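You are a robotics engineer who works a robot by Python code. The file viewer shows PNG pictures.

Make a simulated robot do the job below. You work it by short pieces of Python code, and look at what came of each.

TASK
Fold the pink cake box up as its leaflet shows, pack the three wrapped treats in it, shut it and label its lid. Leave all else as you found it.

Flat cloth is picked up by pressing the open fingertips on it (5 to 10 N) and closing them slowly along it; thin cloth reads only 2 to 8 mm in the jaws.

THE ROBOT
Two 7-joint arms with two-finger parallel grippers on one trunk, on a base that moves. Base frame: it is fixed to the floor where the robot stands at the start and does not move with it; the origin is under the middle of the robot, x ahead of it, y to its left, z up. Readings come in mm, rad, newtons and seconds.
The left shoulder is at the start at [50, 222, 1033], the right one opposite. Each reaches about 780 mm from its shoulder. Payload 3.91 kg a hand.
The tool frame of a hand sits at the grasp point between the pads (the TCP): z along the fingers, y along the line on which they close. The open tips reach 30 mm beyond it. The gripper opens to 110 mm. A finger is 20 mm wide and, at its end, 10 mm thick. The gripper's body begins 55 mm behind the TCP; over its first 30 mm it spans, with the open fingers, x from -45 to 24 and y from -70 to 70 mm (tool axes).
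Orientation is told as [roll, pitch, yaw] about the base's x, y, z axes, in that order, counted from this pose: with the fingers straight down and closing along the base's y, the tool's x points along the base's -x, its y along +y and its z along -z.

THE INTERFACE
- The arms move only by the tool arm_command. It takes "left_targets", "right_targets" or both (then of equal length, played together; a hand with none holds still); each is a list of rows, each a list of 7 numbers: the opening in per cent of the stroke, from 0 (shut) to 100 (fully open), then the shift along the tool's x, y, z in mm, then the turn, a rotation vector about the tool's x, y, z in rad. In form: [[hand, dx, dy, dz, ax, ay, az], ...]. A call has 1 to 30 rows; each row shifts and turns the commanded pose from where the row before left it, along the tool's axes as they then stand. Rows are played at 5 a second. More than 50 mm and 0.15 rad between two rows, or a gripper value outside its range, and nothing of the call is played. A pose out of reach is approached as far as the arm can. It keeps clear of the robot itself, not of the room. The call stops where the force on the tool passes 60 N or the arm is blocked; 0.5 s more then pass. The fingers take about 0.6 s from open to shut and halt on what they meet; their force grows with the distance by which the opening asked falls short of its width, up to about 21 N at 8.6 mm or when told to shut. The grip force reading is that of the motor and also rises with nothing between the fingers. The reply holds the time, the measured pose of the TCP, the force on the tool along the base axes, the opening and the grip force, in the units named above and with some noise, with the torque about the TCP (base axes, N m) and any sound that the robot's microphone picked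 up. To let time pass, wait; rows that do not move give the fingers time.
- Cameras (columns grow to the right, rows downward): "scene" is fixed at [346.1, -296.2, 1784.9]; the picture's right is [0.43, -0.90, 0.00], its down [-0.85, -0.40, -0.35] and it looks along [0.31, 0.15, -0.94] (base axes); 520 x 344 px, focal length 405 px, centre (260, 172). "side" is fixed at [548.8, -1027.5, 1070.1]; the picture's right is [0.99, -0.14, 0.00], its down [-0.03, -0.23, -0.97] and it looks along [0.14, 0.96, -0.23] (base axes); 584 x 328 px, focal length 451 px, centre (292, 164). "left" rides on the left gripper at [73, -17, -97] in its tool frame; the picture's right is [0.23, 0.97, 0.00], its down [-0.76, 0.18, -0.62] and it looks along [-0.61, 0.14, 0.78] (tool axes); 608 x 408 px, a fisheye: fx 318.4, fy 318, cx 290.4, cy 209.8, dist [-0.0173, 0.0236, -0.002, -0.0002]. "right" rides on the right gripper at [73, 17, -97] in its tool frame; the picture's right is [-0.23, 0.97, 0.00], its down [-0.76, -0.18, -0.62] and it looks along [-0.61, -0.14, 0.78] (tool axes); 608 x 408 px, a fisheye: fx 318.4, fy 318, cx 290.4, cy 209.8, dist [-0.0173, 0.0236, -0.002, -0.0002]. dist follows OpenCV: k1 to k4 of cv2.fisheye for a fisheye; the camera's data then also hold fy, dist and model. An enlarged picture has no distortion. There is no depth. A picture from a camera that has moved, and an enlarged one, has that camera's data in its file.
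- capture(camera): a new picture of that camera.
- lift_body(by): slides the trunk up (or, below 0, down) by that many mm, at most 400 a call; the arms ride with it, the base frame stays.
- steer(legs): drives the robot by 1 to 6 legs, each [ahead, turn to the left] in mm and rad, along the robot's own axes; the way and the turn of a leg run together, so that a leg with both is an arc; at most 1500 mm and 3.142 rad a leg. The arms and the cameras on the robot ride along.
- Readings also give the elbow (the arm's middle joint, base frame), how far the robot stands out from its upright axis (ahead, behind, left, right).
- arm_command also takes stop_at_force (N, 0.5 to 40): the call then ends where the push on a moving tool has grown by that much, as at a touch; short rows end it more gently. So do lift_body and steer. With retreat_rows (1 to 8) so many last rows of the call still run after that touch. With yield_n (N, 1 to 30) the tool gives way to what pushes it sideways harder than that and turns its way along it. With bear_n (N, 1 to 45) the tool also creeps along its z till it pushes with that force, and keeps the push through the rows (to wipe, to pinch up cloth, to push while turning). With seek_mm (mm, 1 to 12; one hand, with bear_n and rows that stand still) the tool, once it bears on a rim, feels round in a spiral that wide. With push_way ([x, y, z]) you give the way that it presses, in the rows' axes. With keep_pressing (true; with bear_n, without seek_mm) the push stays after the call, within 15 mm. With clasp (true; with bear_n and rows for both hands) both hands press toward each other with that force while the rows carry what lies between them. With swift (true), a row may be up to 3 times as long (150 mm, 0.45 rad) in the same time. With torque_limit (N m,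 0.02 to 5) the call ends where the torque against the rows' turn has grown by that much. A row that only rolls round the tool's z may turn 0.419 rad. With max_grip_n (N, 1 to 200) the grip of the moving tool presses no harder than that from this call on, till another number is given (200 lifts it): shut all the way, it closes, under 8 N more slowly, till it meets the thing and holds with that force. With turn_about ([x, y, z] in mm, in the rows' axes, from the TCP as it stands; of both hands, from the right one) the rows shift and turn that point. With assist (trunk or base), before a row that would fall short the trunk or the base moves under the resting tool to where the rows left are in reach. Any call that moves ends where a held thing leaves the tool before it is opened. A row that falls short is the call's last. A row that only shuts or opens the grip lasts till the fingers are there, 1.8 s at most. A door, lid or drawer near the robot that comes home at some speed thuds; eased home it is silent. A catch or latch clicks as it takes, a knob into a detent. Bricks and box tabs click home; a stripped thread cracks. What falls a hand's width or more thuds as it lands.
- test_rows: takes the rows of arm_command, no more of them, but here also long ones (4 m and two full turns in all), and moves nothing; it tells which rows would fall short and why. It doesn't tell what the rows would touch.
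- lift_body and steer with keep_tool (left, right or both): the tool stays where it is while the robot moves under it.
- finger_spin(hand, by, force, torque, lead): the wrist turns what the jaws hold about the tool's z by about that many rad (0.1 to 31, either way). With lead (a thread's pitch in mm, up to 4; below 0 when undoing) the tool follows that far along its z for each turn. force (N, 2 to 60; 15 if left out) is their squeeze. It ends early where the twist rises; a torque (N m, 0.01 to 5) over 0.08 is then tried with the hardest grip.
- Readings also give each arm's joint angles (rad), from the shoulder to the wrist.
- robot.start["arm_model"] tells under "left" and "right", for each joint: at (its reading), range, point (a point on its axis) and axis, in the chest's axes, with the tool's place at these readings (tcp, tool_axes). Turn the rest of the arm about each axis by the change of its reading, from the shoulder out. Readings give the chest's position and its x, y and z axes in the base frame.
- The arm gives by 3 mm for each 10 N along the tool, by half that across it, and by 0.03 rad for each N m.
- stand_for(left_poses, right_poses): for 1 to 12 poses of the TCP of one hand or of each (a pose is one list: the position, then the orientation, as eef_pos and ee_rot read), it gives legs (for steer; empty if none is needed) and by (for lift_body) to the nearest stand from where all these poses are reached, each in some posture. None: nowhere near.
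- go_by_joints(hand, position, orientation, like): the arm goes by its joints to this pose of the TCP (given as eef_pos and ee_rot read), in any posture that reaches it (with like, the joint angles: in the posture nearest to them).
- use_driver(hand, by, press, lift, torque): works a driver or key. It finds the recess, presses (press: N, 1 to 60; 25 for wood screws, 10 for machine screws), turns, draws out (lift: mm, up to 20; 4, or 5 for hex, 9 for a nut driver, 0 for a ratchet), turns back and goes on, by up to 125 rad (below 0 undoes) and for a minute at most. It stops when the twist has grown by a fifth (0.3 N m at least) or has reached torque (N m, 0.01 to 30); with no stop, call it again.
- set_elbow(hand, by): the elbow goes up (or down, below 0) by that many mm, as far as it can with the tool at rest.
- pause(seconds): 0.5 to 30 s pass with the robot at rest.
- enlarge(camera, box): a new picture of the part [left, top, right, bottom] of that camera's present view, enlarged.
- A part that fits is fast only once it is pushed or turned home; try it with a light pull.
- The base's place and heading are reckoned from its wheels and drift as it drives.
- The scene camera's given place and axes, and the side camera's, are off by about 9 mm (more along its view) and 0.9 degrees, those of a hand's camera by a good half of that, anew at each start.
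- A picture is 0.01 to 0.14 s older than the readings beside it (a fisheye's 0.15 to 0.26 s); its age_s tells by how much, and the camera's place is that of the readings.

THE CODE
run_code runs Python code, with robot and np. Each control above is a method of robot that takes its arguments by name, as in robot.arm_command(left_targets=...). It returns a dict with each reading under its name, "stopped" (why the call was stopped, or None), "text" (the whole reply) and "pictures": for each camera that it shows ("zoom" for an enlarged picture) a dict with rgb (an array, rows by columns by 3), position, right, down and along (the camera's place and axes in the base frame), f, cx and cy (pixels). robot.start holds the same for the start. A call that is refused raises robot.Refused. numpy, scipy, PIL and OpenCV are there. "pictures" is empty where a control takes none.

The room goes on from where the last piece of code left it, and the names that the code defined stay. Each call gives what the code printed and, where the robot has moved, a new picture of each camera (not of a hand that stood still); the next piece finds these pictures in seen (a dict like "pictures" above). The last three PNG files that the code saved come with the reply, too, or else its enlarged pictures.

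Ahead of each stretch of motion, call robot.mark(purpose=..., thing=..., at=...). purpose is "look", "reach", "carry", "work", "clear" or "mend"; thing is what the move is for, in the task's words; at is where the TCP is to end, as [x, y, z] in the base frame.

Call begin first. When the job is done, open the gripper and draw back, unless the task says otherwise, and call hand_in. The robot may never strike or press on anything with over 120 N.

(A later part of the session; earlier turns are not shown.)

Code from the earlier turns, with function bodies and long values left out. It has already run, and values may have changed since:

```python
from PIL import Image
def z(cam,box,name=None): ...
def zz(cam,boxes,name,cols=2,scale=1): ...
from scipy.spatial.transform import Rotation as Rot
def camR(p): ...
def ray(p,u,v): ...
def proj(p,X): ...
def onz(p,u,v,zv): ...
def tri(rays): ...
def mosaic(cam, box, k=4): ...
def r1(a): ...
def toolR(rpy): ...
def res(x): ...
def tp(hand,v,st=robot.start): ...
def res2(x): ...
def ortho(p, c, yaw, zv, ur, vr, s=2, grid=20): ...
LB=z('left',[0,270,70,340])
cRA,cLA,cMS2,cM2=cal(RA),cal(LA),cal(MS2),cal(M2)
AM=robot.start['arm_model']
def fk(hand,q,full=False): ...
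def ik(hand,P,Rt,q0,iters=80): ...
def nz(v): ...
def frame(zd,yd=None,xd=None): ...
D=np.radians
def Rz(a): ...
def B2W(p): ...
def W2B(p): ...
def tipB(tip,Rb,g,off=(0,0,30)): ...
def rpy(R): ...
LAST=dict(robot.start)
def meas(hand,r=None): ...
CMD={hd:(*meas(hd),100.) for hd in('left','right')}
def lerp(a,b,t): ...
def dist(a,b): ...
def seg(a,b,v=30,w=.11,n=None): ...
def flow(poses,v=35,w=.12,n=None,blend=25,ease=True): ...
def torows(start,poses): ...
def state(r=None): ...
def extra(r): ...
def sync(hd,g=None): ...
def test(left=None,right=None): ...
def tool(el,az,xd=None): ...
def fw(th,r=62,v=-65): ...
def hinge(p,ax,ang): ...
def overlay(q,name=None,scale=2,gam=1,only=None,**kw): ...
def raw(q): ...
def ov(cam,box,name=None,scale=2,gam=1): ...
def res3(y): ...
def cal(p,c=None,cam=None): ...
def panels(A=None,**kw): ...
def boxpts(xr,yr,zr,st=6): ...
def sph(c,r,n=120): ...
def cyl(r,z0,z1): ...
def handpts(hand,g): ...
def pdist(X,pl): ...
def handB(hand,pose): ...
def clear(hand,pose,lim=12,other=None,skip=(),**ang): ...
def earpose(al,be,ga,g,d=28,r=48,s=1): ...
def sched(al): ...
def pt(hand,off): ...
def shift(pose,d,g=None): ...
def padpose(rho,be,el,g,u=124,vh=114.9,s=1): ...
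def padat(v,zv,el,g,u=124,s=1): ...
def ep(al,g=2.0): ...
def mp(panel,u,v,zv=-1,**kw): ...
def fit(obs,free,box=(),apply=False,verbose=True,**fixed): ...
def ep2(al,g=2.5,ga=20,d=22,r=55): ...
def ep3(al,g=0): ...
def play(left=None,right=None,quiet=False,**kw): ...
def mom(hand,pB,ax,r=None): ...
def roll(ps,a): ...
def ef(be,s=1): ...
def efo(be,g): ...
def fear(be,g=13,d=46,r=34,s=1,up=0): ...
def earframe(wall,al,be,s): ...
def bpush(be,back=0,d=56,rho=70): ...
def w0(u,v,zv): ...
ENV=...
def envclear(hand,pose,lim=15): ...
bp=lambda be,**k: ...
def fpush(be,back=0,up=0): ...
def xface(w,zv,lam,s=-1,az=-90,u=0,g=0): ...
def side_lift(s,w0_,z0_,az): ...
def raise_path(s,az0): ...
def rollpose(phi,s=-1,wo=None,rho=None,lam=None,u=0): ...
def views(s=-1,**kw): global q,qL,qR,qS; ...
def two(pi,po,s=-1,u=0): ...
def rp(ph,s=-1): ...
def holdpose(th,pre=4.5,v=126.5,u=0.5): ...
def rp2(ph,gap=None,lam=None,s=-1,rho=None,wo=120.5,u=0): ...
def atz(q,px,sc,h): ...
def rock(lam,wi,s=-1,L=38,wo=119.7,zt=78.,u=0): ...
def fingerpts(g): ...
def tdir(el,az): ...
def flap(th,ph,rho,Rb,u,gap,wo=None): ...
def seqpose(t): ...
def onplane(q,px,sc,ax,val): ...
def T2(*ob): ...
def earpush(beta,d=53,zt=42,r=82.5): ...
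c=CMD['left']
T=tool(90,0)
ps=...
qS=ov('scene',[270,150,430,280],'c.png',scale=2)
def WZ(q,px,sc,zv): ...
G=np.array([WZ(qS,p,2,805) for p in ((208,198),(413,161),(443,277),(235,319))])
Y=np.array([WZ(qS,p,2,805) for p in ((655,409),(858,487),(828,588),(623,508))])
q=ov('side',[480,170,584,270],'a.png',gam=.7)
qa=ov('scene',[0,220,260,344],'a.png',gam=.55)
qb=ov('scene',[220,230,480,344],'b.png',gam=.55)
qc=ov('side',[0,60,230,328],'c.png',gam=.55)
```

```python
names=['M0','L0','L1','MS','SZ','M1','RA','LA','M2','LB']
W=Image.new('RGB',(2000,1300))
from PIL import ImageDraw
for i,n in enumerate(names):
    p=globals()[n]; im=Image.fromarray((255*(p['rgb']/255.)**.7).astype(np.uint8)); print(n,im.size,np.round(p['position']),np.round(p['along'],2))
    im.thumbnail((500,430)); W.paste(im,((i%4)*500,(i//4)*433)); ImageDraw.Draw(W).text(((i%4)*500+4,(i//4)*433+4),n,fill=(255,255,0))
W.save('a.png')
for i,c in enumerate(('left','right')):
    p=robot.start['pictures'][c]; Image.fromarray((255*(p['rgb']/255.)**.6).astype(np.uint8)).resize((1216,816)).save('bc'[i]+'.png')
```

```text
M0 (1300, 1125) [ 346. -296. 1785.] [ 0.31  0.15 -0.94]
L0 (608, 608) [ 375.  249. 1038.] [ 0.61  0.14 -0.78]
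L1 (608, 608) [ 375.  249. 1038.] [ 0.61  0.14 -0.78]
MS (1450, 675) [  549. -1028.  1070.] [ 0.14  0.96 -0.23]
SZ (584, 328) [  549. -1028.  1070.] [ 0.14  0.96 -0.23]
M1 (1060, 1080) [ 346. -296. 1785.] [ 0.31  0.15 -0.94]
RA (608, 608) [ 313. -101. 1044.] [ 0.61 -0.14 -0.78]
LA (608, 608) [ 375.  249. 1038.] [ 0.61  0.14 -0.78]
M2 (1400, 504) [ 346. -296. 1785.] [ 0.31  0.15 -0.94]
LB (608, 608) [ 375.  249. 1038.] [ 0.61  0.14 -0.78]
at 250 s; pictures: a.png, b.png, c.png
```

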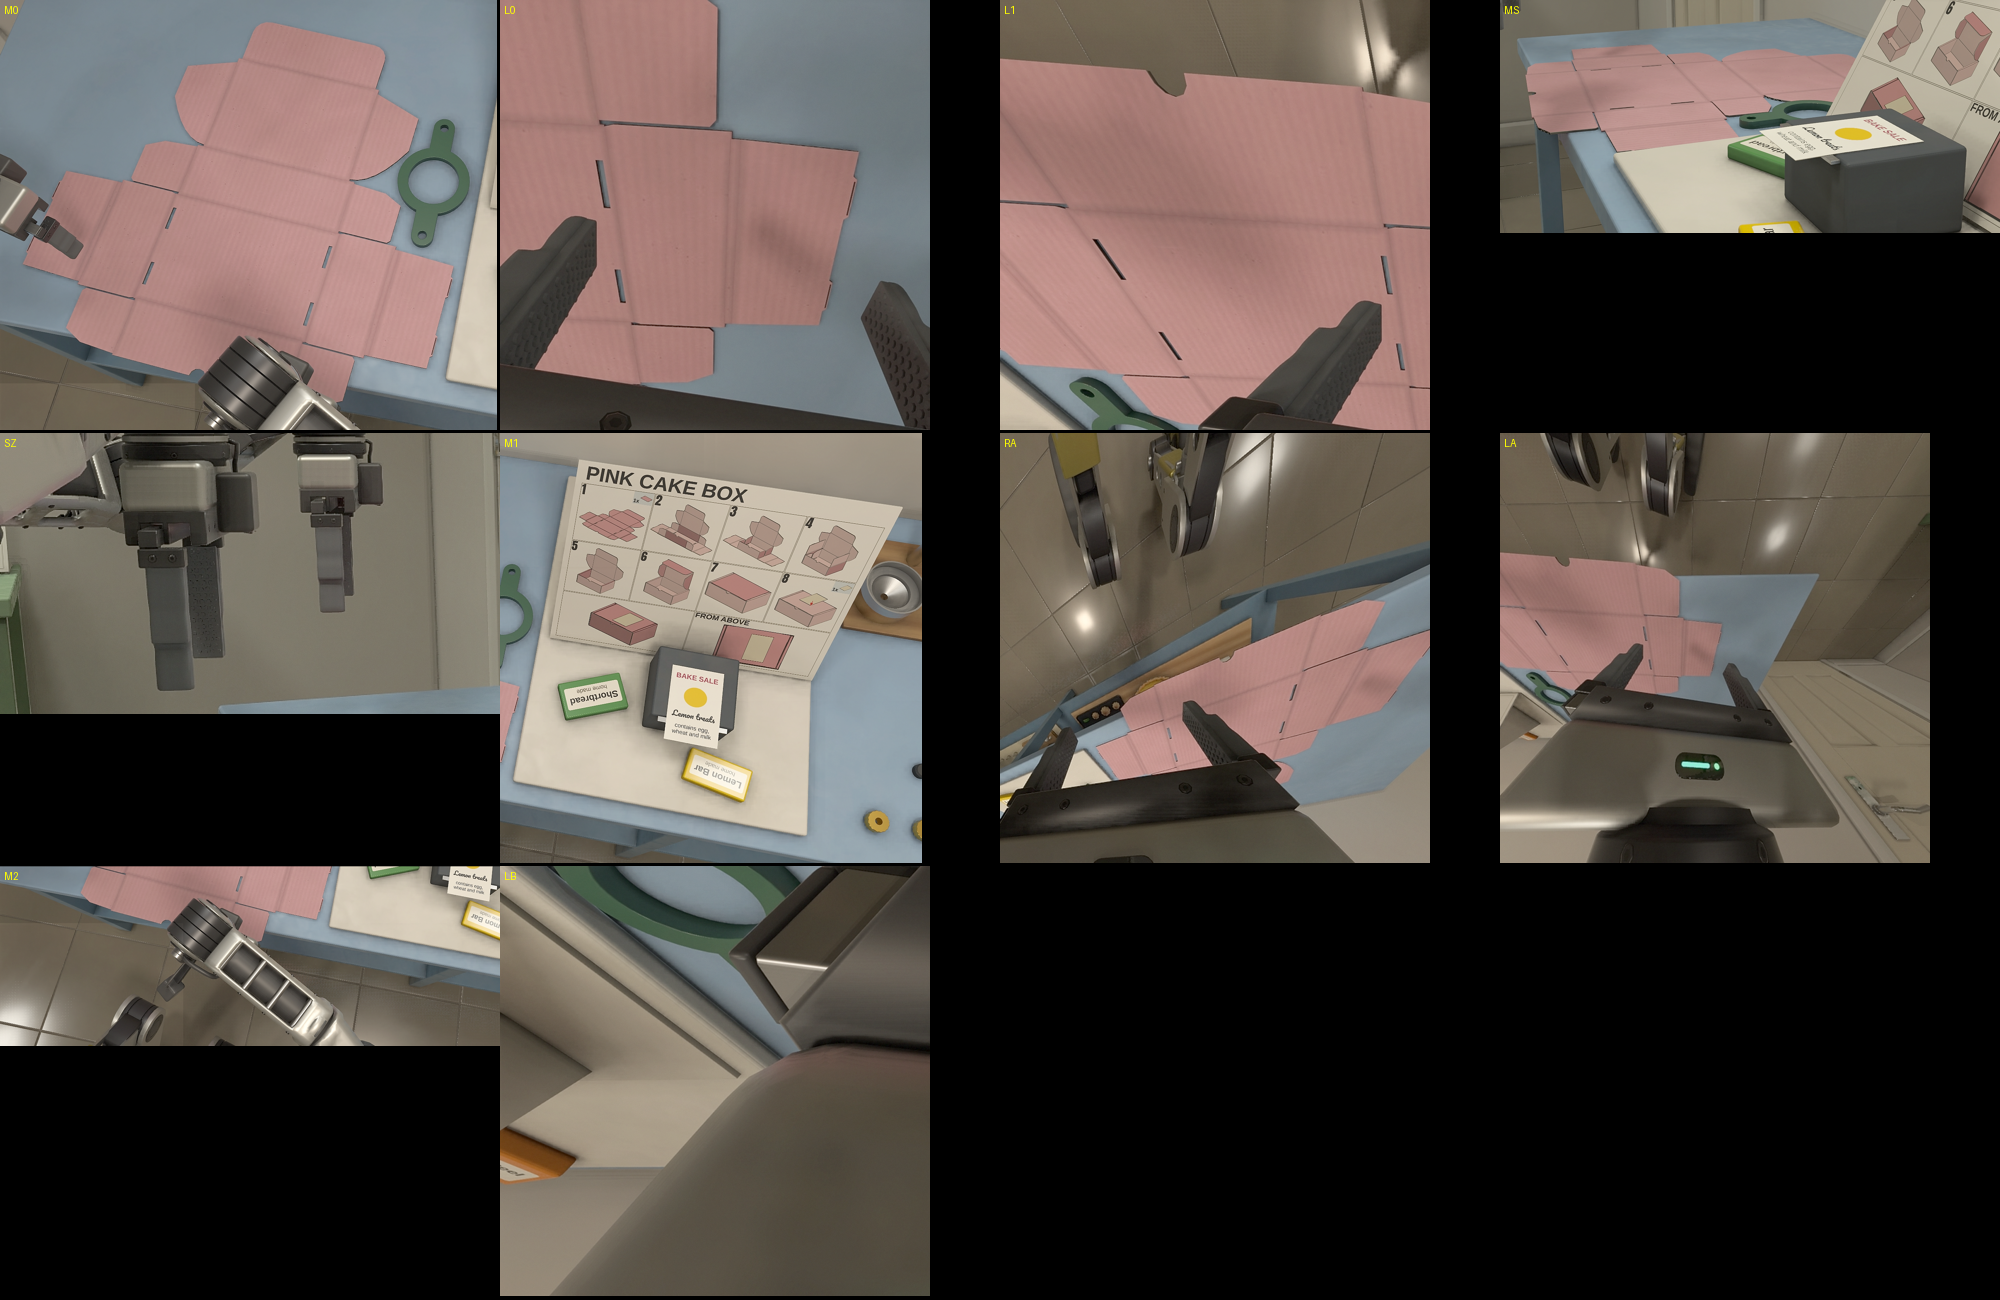

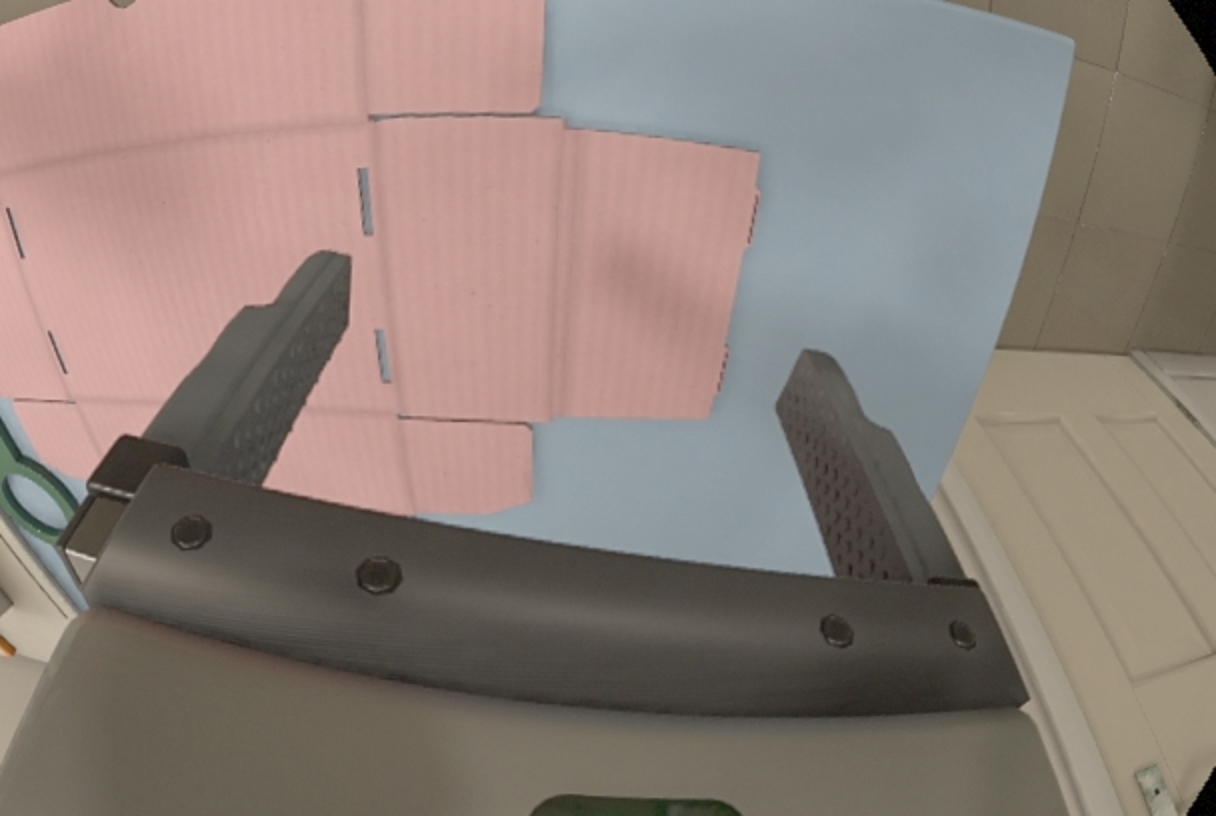

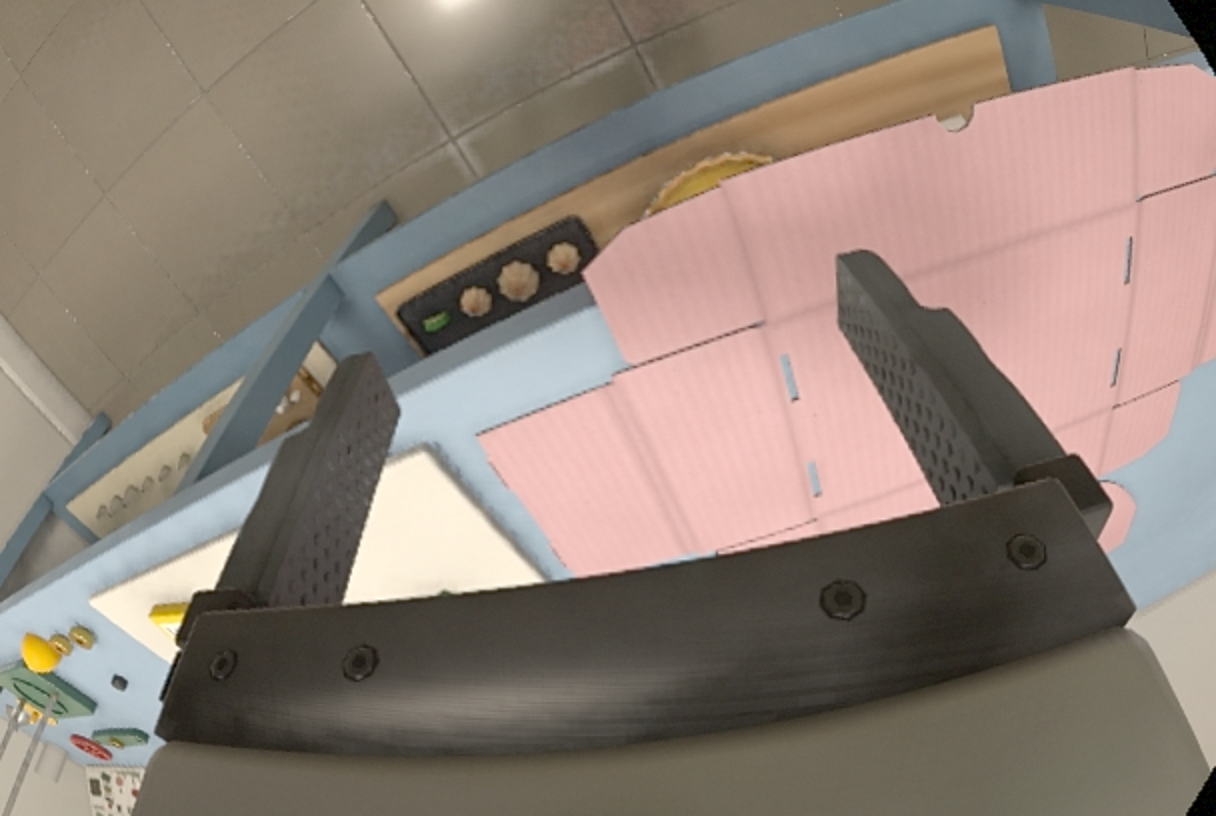

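```python
for n,f in(('RA','a.png'),('LA','b.png')):
    p=globals()[n]; Image.fromarray((255*(p['rgb'][:300]/255.)**.55).astype(np.uint8)).resize((1520,750),Image.LANCZOS).save(f)
def toRob(X,st=(93.7,10.8,0.213)): return (np.asarray(X)-[st[0],st[1],0])@Rz(st[2])
TY=D(13.7)
def DL(X): return np.asarray(X,float)@Rz(TY)
def XY(p): return np.asarray(p,float)@Rz(TY).T
X,e=tri([ray(qa,468/2,563/2),ray(qc,240/2,571/2)]); print('left knee hub',toRob(X).round(),e)
for nm,px,zv in(('left table leg foot',(418,320),0),('shelf at leg',(303,266),306),('shelf edge',(900,382),306),('top edge',(900,335),779.7)): print(nm,DL(WZ(qa,px,2,zv)).round())
for nm,px,zv in(('mid leg foot L',(435,495),0),('mid leg foot R',(470,500),0),('shelf edge',(1000,570),306),('top edge',(1000,518),779.7)): print(nm,DL(WZ(qb,px,2,zv)).round())
for nm,px,lat in(('pelvis front top',(86,200),60),('pelvis low',(80,300),60),('R thigh guard top',(100,432),-125),('R thigh guard low',(172,530),-125),('R knee front',(287,640),-125),('L knee front',(289,555),125),('chest low front',(112,50),0)):
    o,d=ray(qc,px[0]/2,px[1]/2); o=toRob(o); d=d@Rz(0.213); print(nm,(o+d*(lat-o[1])/d[1]).round())
```

```text
left knee hub [127.  69. 461.] [1.9854220516005745, 1.9854220516006005]
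left table leg foot [431. 336.   0.]
shelf at leg [431. 331. 306.]
shelf edge [ 430. -223.  306.]
top edge [ 407. -266.  780.]
mid leg foot L [ 430. -642.    0.]
mid leg foot R [ 432. -679.    0.]
shelf edge [  431. -1077.   306.]
top edge [ 409. -849.  780.]
pelvis front top [ 33.  60. 876.]
pelvis low [ 16.  60. 779.]
R thigh guard top [  50. -125.  709.]
R thigh guard low [  95. -125.  611.]
R knee front [ 178. -125.  484.]
L knee front [177. 125. 442.]
chest low front [  78.    0. 1019.]
at 250 s; pictures: a.png, b.png
```

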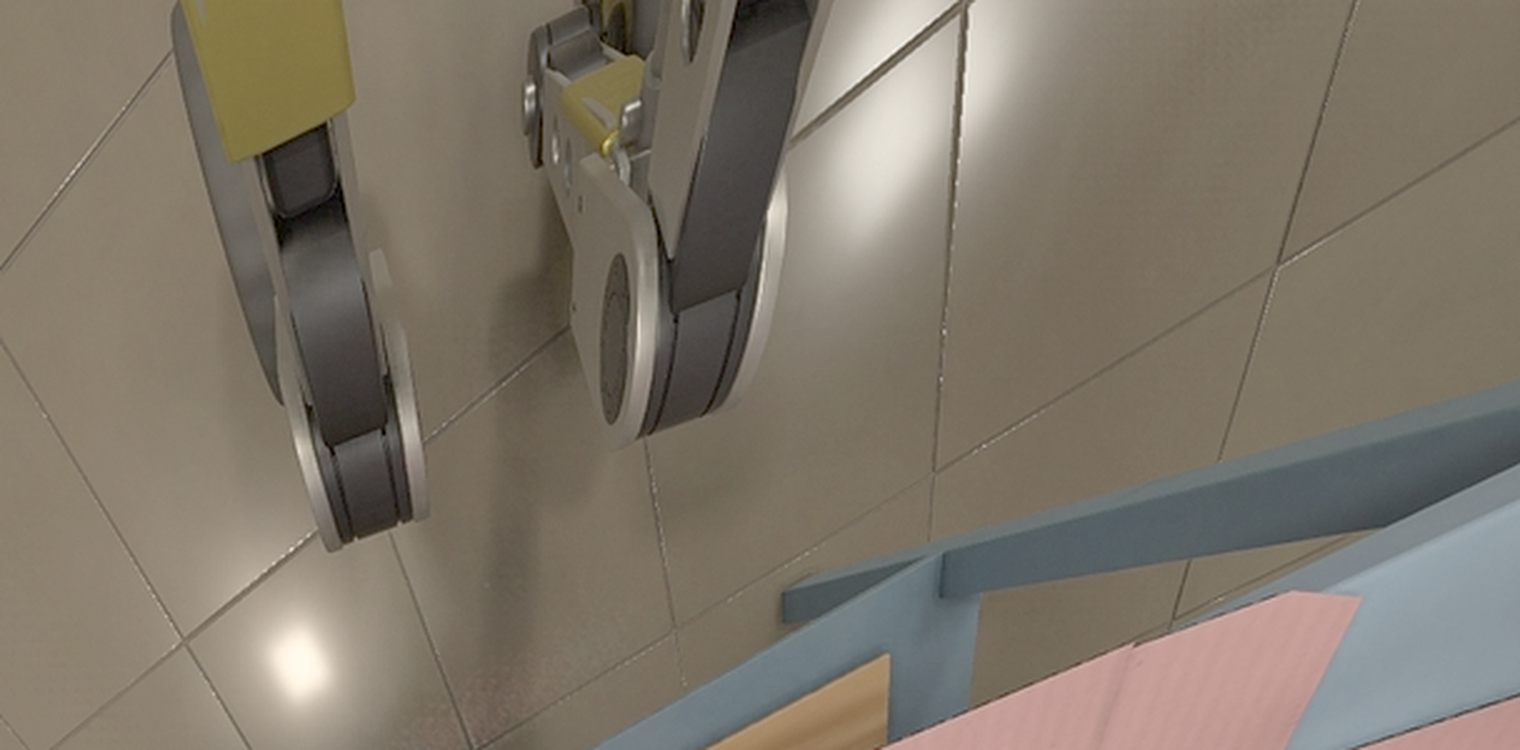

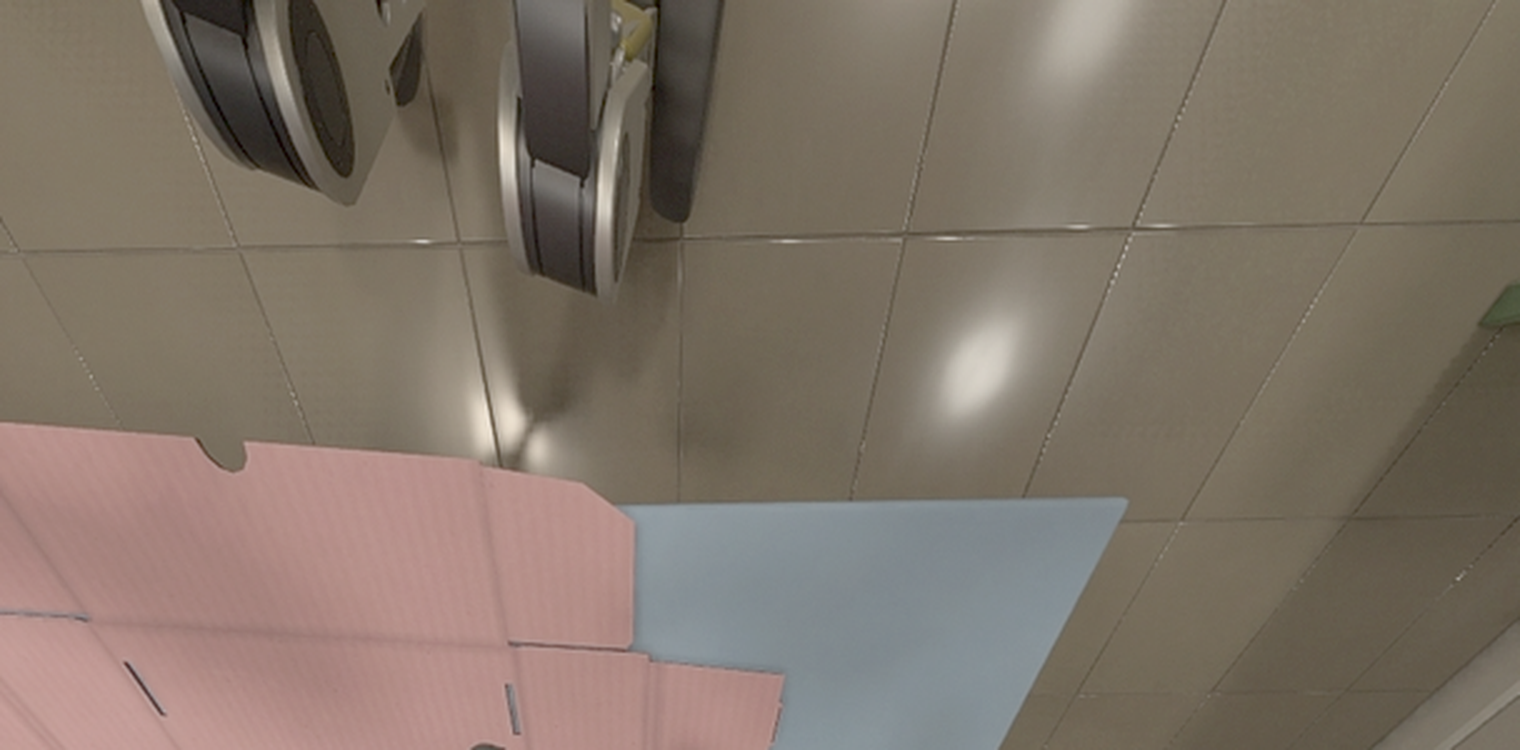

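```python
for nm,q_,px in(('L wheel front',cLA,(672,221)),('L wheel outer',cLA,(700,170)),('L wheel outer top',cLA,(725,0)),('L wheel inner',cLA,(652,150)),('R wheel front',cLA,(402,105)),('R wheel (RA)',cRA,(275,395)),('R wheel outer (RA)',cRA,(178,50)),('L knee outer',cLA,(640,190)),('L knee inner',cRA,(615,340))):
    print(nm,[WZ(q_,px,2.5,h).round().tolist()[:2] for h in (100,150,200,250,300,420)])
Image.fromarray(robot.enlarge(camera='left',box=[330,0,608,408])['pictures']['zoom']['rgb']).save('a.png')
for P in([1040,-360,822],):
    for o in ([0,0,0.44],):
        print(robot.stand_for(left_poses=[list(map(float,P))+o]))
        print(robot.stand_for(right_poses=[list(map(float,P))+o]))
```

```text
L wheel front [[43.0, 188.0], [60.0, 191.0], [78.0, 194.0], [96.0, 198.0], [113.0, 201.0], [156.0, 209.0]]
L wheel outer [[-1.0, 213.0], [19.0, 215.0], [39.0, 217.0], [59.0, 219.0], [79.0, 221.0], [127.0, 226.0]]
L wheel outer top [[-105.0, 211.0], [-79.0, 213.0], [-54.0, 215.0], [-28.0, 218.0], [-3.0, 220.0], [58.0, 225.0]]
L wheel inner [[-0.0, 151.0], [20.0, 157.0], [40.0, 162.0], [60.0, 167.0], [80.0, 172.0], [127.0, 185.0]]
R wheel front [[40.0, -147.0], [58.0, -126.0], [76.0, -105.0], [93.0, -84.0], [111.0, -62.0], [154.0, -12.0]]
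R wheel (RA) [[25.0, -206.0], [40.0, -201.0], [56.0, -195.0], [71.0, -190.0], [86.0, -185.0], [122.0, -172.0]]
R wheel outer (RA) [[-169.0, -213.0], [-144.0, -207.0], [-118.0, -201.0], [-93.0, -196.0], [-67.0, -190.0], [-6.0, -176.0]]
L knee outer [[30.0, 142.0], [48.0, 148.0], [67.0, 154.0], [85.0, 159.0], [103.0, 165.0], [147.0, 179.0]]
L knee inner [[77.0, 166.0], [89.0, 151.0], [102.0, 137.0], [114.0, 122.0], [127.0, 108.0], [156.0, 73.0]]
{'stopped': None, 'text': 'legs: None\nby: None', 'legs': None, 'by': None, 'pictures': {}}
{'stopped': None, 'text': 'legs: None\nby: None', 'legs': None, 'by': None, 'pictures': {}}
at 250 s; pictures: scene, side, a.png
```

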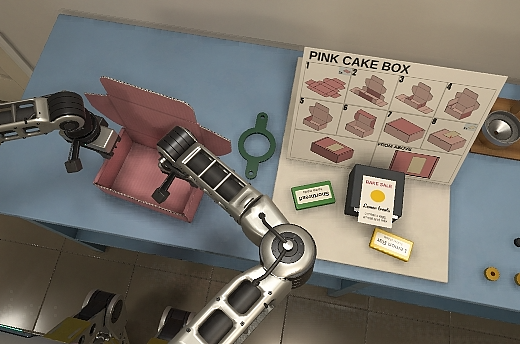

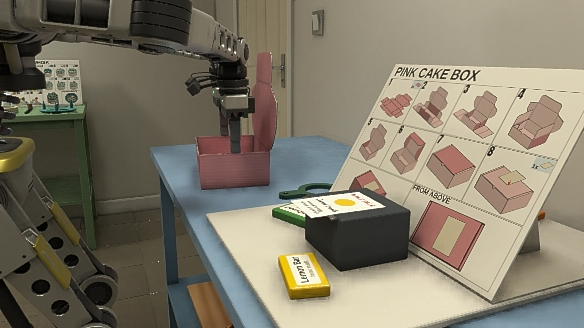

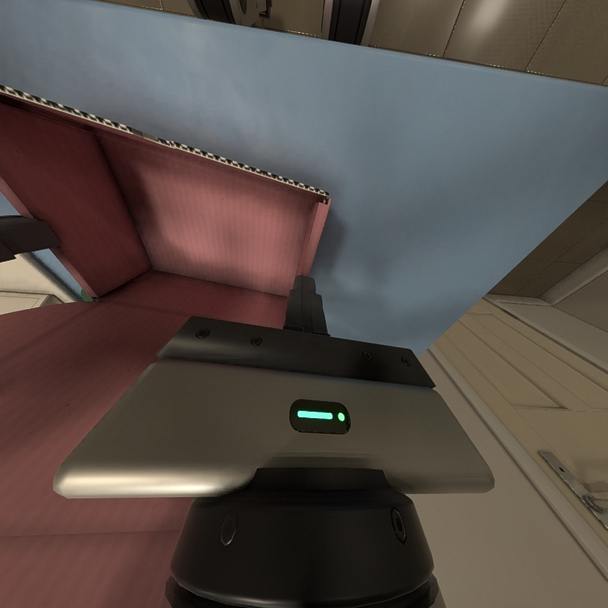

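```python
def after(legs,st=None):
    x,y,h=st or LAST['robot x, y, heading']
    for a,t in legs:
        if abs(t)<1e-6: x+=a*np.cos(h); y+=a*np.sin(h)
        else: x+=a/t*(np.sin(h+t)-np.sin(h)); y+=-a/t*(np.cos(h+t)-np.cos(h)); h+=t
    return x,y,h
def sf(hand,poses):
    r=robot.stand_for(**{hand+'_poses':[[float(x) for x in P]+[float(x) for x in rpy(R)] for P,R in poses]})
    if r['legs'] is None: return None
    x,y,h=after(r['legs']); return DL([x,y,0]).round()[:2].tolist(),round(np.degrees(h-TY)),r['by'],r['legs']
for d,l in((700,-594),(760,-594),(820,-594),(880,-594),(930,-594),(820,-200),(880,-200),(930,-200),(930,0),(980,0)):
    for el in(90,60):
        R=Rz(TY)@tool(el,0); P=XY([d,l,800])-30*R[:,2]
        print(d,l,el,'L',sf('left',[(P,R)]),'R',sf('right',[(P,R)]))
```

```text
700 -594 90 L ([82.0, -462.0], -61, 0.0, [[0.0, -1.571], [450.0, 0.0], [0.0, 0.524]]) R ([84.0, -387.0], 28, -100.0, [[0.0, -1.571], [375.0, 0.0], [0.0, 2.094]])
700 -594 60 L ([82.0, -462.0], -32, -100.0, [[0.0, -1.571], [450.0, 0.0], [0.0, 1.047]]) R ([90.0, -162.0], 14, -100.0, [[0.0, -1.571], [150.0, 0.0], [0.0, 1.833]])
760 -594 90 L ([78.0, -611.0], -61, -100.0, [[0.0, -1.571], [600.0, 0.0], [0.0, 0.524]]) R ([82.0, -462.0], 58, -100.0, [[0.0, -1.571], [450.0, 0.0], [0.0, 2.618]])
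760 -594 60 L ([84.0, -387.0], -61, 0.0, [[0.0, -1.571], [375.0, 0.0], [0.0, 0.524]]) R ([88.0, -237.0], 28, -100.0, [[0.0, -1.571], [225.0, 0.0], [0.0, 2.094]])
820 -594 90 L ([78.0, -611.0], -61, -100.0, [[0.0, -1.571], [600.0, 0.0], [0.0, 0.524]]) R ([82.0, -462.0], 58, -100.0, [[0.0, -1.571], [450.0, 0.0], [0.0, 2.618]])
820 -594 60 L ([82.0, -462.0], -61, -100.0, [[0.0, -1.571], [450.0, 0.0], [0.0, 0.524]]) R ([86.0, -312.0], 58, -100.0, [[0.0, -1.571], [300.0, 0.0], [0.0, 2.618]])
880 -594 90 L None R None
880 -594 60 L ([78.0, -611.0], -61, -100.0, [[0.0, -1.571], [600.0, 0.0], [0.0, 0.524]]) R ([82.0, -462.0], 58, -100.0, [[0.0, -1.571], [450.0, 0.0], [0.0, 2.618]])
930 -594 90 L None R None
930 -594 60 L ([78.0, -611.0], -61, -100.0, [[0.0, -1.571], [600.0, 0.0], [0.0, 0.524]]) R ([82.0, -462.0], 58, -100.0, [[0.0, -1.571], [450.0, 0.0], [0.0, 2.618]])
820 -200 90 L ([90.0, -162.0], -61, -100.0, [[0.0, -1.571], [150.0, 0.0], [0.0, 0.524]]) R ([92.0, -87.0], 58, -100.0, [[0.0, -1.571], [75.0, 0.0], [0.0, 2.618]])
820 -200 60 L ([92.0, -87.0], -61, 0.0, [[0.0, -1.571], [75.0, 0.0], [0.0, 0.524]]) R ([94.0, -12.0], 29, -100.0, [[0.0, 0.524]])
880 -200 90 L None R None
880 -200 60 L ([88.0, -237.0], -61, -100.0, [[0.0, -1.571], [225.0, 0.0], [0.0, 0.524]]) R ([92.0, -87.0], 58, -100.0, [[0.0, -1.571], [75.0, 0.0], [0.0, 2.618]])
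930 -200 90 L None R None
930 -200 60 L ([90.0, -162.0], -61, -100.0, [[0.0, -1.571], [150.0, 0.0], [0.0, 0.524]]) R ([92.0, -87.0], 58, -100.0, [[0.0, -1.571], [75.0, 0.0], [0.0, 2.618]])
930 0 90 L None R ([714.0, 722.0], -1, -100.0, [[0.0, 0.895], [960.5, 0.0], [0.0, -0.895]])
930 0 60 L ([94.0, -12.0], -61, -100.0, [[0.0, -1.047]]) R ([96.0, 63.0], 58, -100.0, [[0.0, -1.571], [-75.0, 0.0], [0.0, 2.618]])
980 0 90 L None R ([714.0, 722.0], -1, -100.0, [[0.0, 0.895], [960.5, 0.0], [0.0, -0.895]])
980 0 60 L None R ([714.0, 722.0], -1, -100.0, [[0.0, 0.895], [960.5, 0.0], [0.0, -0.895]])
at 250 s; pictures: scene, side
```

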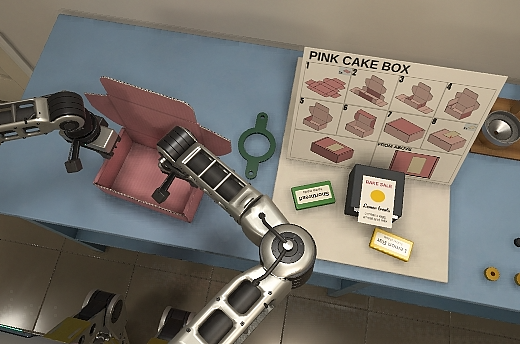

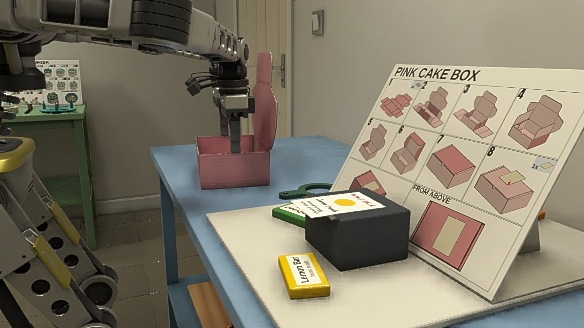

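```python
qs=ov('scene',[285,30,520,200],'a.png',gam=.8,scale=2.5)
qd=ov('side',[320,50,584,320],'b.png',gam=.8,scale=2.5)
print(qs['rgb'].shape,qd['rgb'].shape)
```

```text
(344, 520, 3) (328, 584, 3)
at 250 s; pictures: a.png, b.png
```

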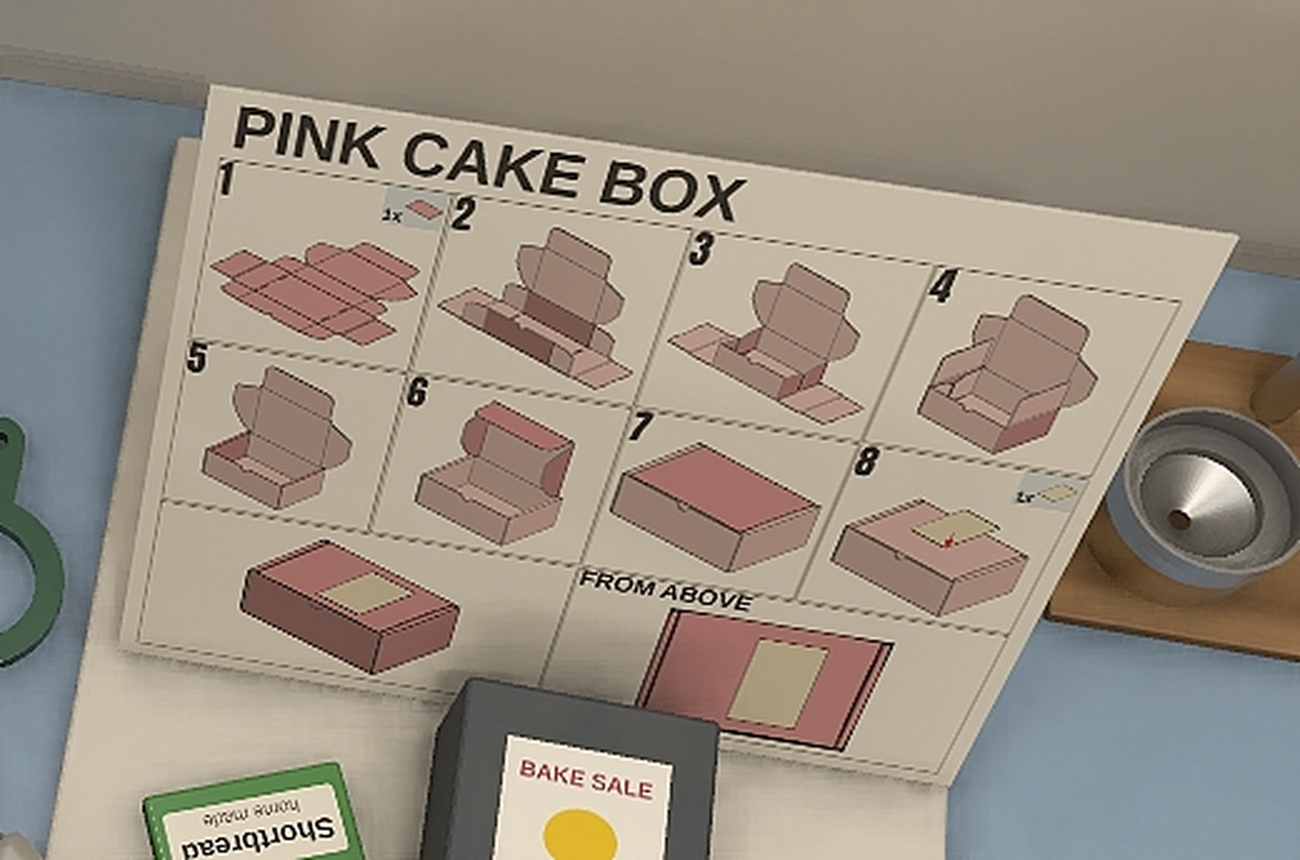

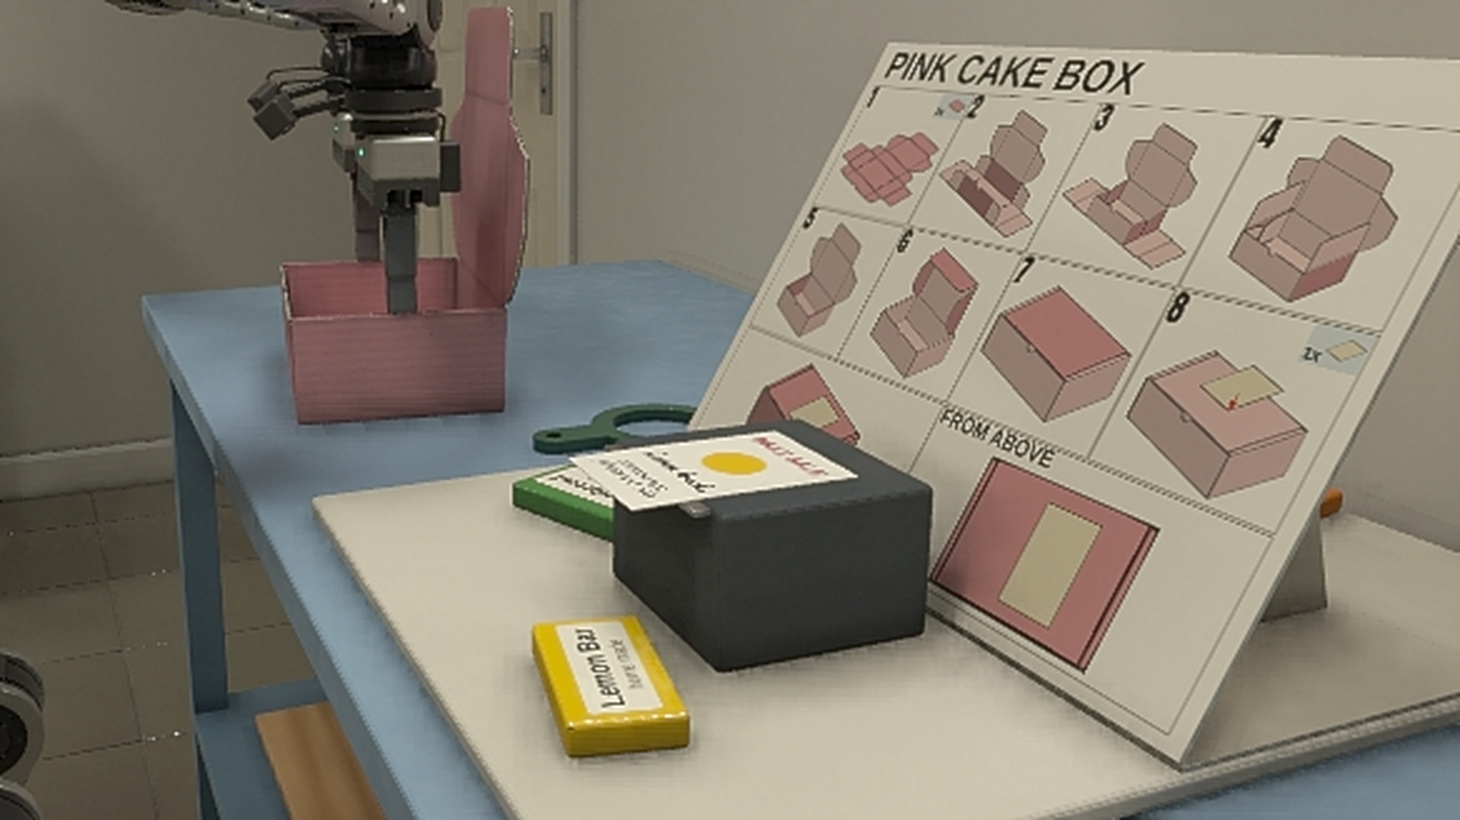

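```python
def T3(*ob):
    X,e=tri([ray(q_,px[0]/sc-.5,px[1]/sc-.5) for q_,px,sc in ob]); return DL(X).round(1),np.round(e,1)
print('TL',T3((qs,(211,86),2.5),(qd,(890,43),2.5)),'BR',T3((qs,(951,787),2.5),(qd,(1180,765),2.5)))
print('TR',[DL(WZ(qs,(1239,235),2.5,h)).round() for h in(1045,1055)])
print('table back',DL(WZ(qs,(100,91),2.5,779.7)).round(),DL(WZ(qs,(1280,276),2.5,779.7)).round(),'board BL',DL(WZ(qs,(178,138),2.5,789)).round())
print('strut R foot',DL(WZ(q,(881,525),2,789)).round(),DL(WZ(q,(737,555),2,789)).round())
o,d=ray(q,864/2,318/2); o=DL(o); d=DL(d); print('strut R edge',(o+d*(-704-o[1])/d[1]).round())
print('orange side: bottom',DL(WZ(q,(912,316),2,789)).round(),DL(WZ(q,(866,334),2,789)).round(),'top',[DL(WZ(q,(913,276),2,h)).round() for h in(803,806,809)])
Image.fromarray((255*(LB['rgb']/255.)**.6).astype(np.uint8)).resize((1216,1216),Image.LANCZOS).save('a.png')
```

```text
TL (array([ 827.6, -367.5, 1056.1]), array([0.4, 0.4])) BR (array([ 681. , -790.4,  797.2]), array([0.8, 0.8]))
TR [array([ 843., -796., 1045.]), array([ 835., -790., 1055.])]
table back [1028. -303.  780.] [1029. -973.  780.] board BL [ 998. -352.  789.]
strut R foot [ 872. -697.  789.] [ 828. -696.  789.]
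strut R edge [ 848. -704.  845.]
orange side: bottom [ 998. -602.  789.] [ 975. -607.  789.] top [array([ 991., -606.,  803.]), array([ 983., -612.,  806.]), array([ 975., -618.,  809.])]
at 250 s; pictures: a.png
```

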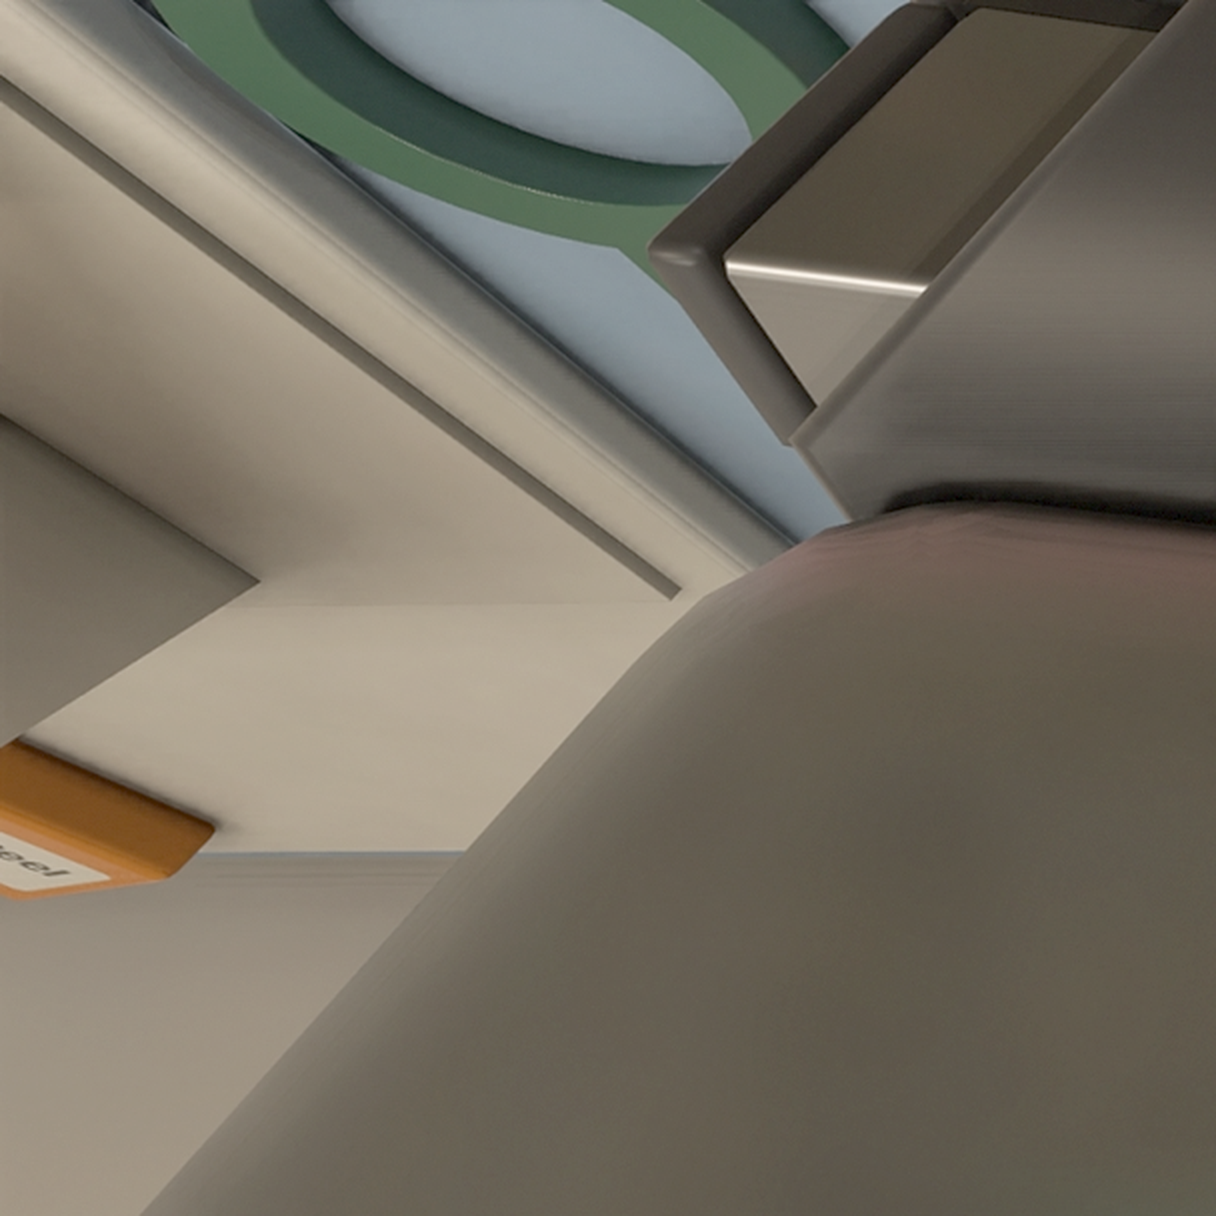

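```python
from scipy.optimize import minimize
OBS={'leaflet':np.array([[680,-369,792],[681,-790,792],[835,-790,1056],[830,-367,1056.]]),
 'strutL':np.array([[690,-455,792],[868,-455,792],[790,-455,990.]]),'strutR':np.array([[690,-700,792],[872,-700,792],[790,-700,990.]]),
 'disp':np.array([DL(p) for p in ENV['disp']])}
def body_pts(zc):
    kx=127+(1157-zc)*0.45 if zc<1157 else 127-(zc-1157)*0.5
    pts=[]
    for s in(1,-1):
        for a in np.linspace(0,2*np.pi,24,endpoint=False):
            pts+=[(-117+178*np.cos(a),s*220,178+178*np.sin(a)),(kx+54*np.cos(a),s*142,461+(zc-1157)*.5+54*np.sin(a)),(kx+54*np.cos(a),s*65,461+(zc-1157)*.5+54*np.sin(a))]
        for t in np.linspace(0,1,14):
            pts+=[(-60+(kx+50+60)*t,s*150,130+(430+(zc-1157)*.5-130)*t)]                       # shin front
            pts+=[(kx+40+(10-kx-40)*t,s*y_,500+(zc-1157)*.5+(800+(zc-1157)-500-(zc-1157)*.5)*t) for y_ in(60,155)]  # thigh front
        for z_ in np.linspace(620,880,8): pts+=[(x_,s*190,z_+zc-1157) for x_ in(-160,-80,0)]   # hip
    for z_ in np.linspace(760,890,5): pts+=[(45,y_,z_+zc-1157) for y_ in(-110,0,110)]
    return np.array(pts,float)
def boxd(X,lo,hi): return np.linalg.norm(np.maximum(np.maximum(np.array(lo)-X,X-np.array(hi)),0),axis=1)+np.minimum(np.max(np.maximum(np.array(lo)-X,X-np.array(hi)),axis=1),0)
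TAB=[((406,-1700,742),(1028,390,780)),((430,-1650,680),(460,370,745)),((430,-1650,280),(1000,370,306)),((430,-682,0),(470,-640,745)),((430,330,0),(470,372,745)),((470,-1600,306),(1000,300,360))]
def body_clear(d0,l0,yaw,zc,each=False):
    X=body_pts(zc)@Rz(yaw).T+[d0,l0,0]; c=[boxd(X,*b).min() for b in TAB]
    return np.round(c) if each else min(c)
HP={h:{k:v[::3] for k,v in handpts(h,70).items() if k!='wrist'} for h in('left','right')}
def arm_clear(hand,q,base,zc,verbose=False):
    P,R,pts,ax=fk(hand,q,True); Rb=Rz(base[2]); o=np.array([base[0],base[1],zc]); W=pts@Rb.T+o; P=Rb@P+o; R=Rb@R
    t=np.linspace(0,1,13)[:,None]; out={}
    parts={'upper':(W[1]+(W[3]-W[1])*t,np.linspace(50,55,13)),'fore':(W[3]+(W[5]-W[3])*t,np.interp(t[:,0],[0,.2,.45,.85,1],[55,45,38,36,46])),'neck':(W[5]+(P-105*R[:,2]-W[5])*t[::3],np.full(5,42.))}
    for k,v in HP[hand].items(): parts[k]=(v@R.T+P,0)
    for k,(X,rad) in parts.items():
        for n,pl in OBS.items(): out[k+'/'+n]=(pdist(X,pl)-rad).min()-3
        out[k+'/wall']=(1028-X[:,0]-rad).min()
    if verbose: print({k:round(v) for k,v in sorted(out.items(),key=lambda kv:kv[1])[:6]},'elbow',W[3].round(),'wrist',W[5].round(),'shoulder',W[1].round())
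    return out,P,R
OC=np.array([938,-594,795.]); OA=D(11)
def search(hand,x0,tiltr=(-20,30)):
    rg=np.array(AM[hand]['range'])
    def f(x,vb=False):
        q=x[:7]; base=(x[7]*100,x[8]*100,x[9]); zc=x[10]*100; s=x[11]*100; tilt=x[12]
        out,P,R=arm_clear(hand,q,base,zc,vb)
        Rt=Rz(OA)@tool(90+np.degrees(tilt),0); Pt=OC+s*np.array([np.cos(OA),np.sin(OA),0])-30*Rt[:,2]
        e=np.r_[(P-Pt),200*Rot.from_matrix(Rt@R.T).as_rotvec()]
        c=np.array(list(out.values())+[body_clear(*base,zc)])
        if vb: print('q',q.round(2),'base',np.round(base[:2]),round(np.degrees(base[2])),'zc',round(zc),'s',round(s),'tilt',round(np.degrees(tilt)),'err',e.round(1),'body',body_clear(*base,zc,True))
        return 4*np.log(np.exp(-c/4).sum())+.05*(e**2).sum()
    b=[(lo+.12,hi-.12) for lo,hi in rg]+[(0,4),(-12,0),(-1.7,1.7),(10,12.35),(-.33,.33),(D(tiltr[0]),D(tiltr[1]))]
    b[3]=(.45,2.3)
    s=minimize(f,x0,bounds=b,method='L-BFGS-B',options=dict(maxiter=150)); f(s.x,True); return s
import time; t0=time.time()
Rt=Rz(OA)@tool(90,0); base=(248,-472,D(45)); Pc=(OC-30*Rt[:,2]-[248,-472,1235])@Rz(base[2])
q0=ik('right',Pc,Rz(base[2]).T@Rt,[2.0,1.0,-2.3,1.0,0,.8,-1.5]); print(q0)
s1=search('right',np.r_[q0[0],2.48,-4.72,D(45),12.3,0,0]); print(s1.fun,time.time()-t0)
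```

```text
(array([ 0.923,  1.146, -1.414,  0.907, -1.5  ,  1.067, -2.828]), np.float64(1.1368683772161603e-13), np.float64(3.2625484265907443e-16), np.float64(0.17444834933659914))
{'fore/leaflet': 8, 'body/wall': 20, 'neck/wall': 29, 'fore/wall': 31, 'f-/wall': 43, 'f+/wall': 60} elbow [ 745. -669. 1201.] wrist [ 951. -591. 1015.] shoulder [ 458. -594. 1235.]
q [ 1.15  1.42 -2.07  0.94 -1.    0.76 -2.88] base [ 236. -545.] 65 zc 1235 s 29 tilt -4 err [ 0.1  0.   0.4  0.1 -0.1  0. ] body [ -2.  22.  -2.   6. 735.  31.]
2.446681506483811 86.2569625377655
at 250 s; pictures: none, as the robot has not moved
```

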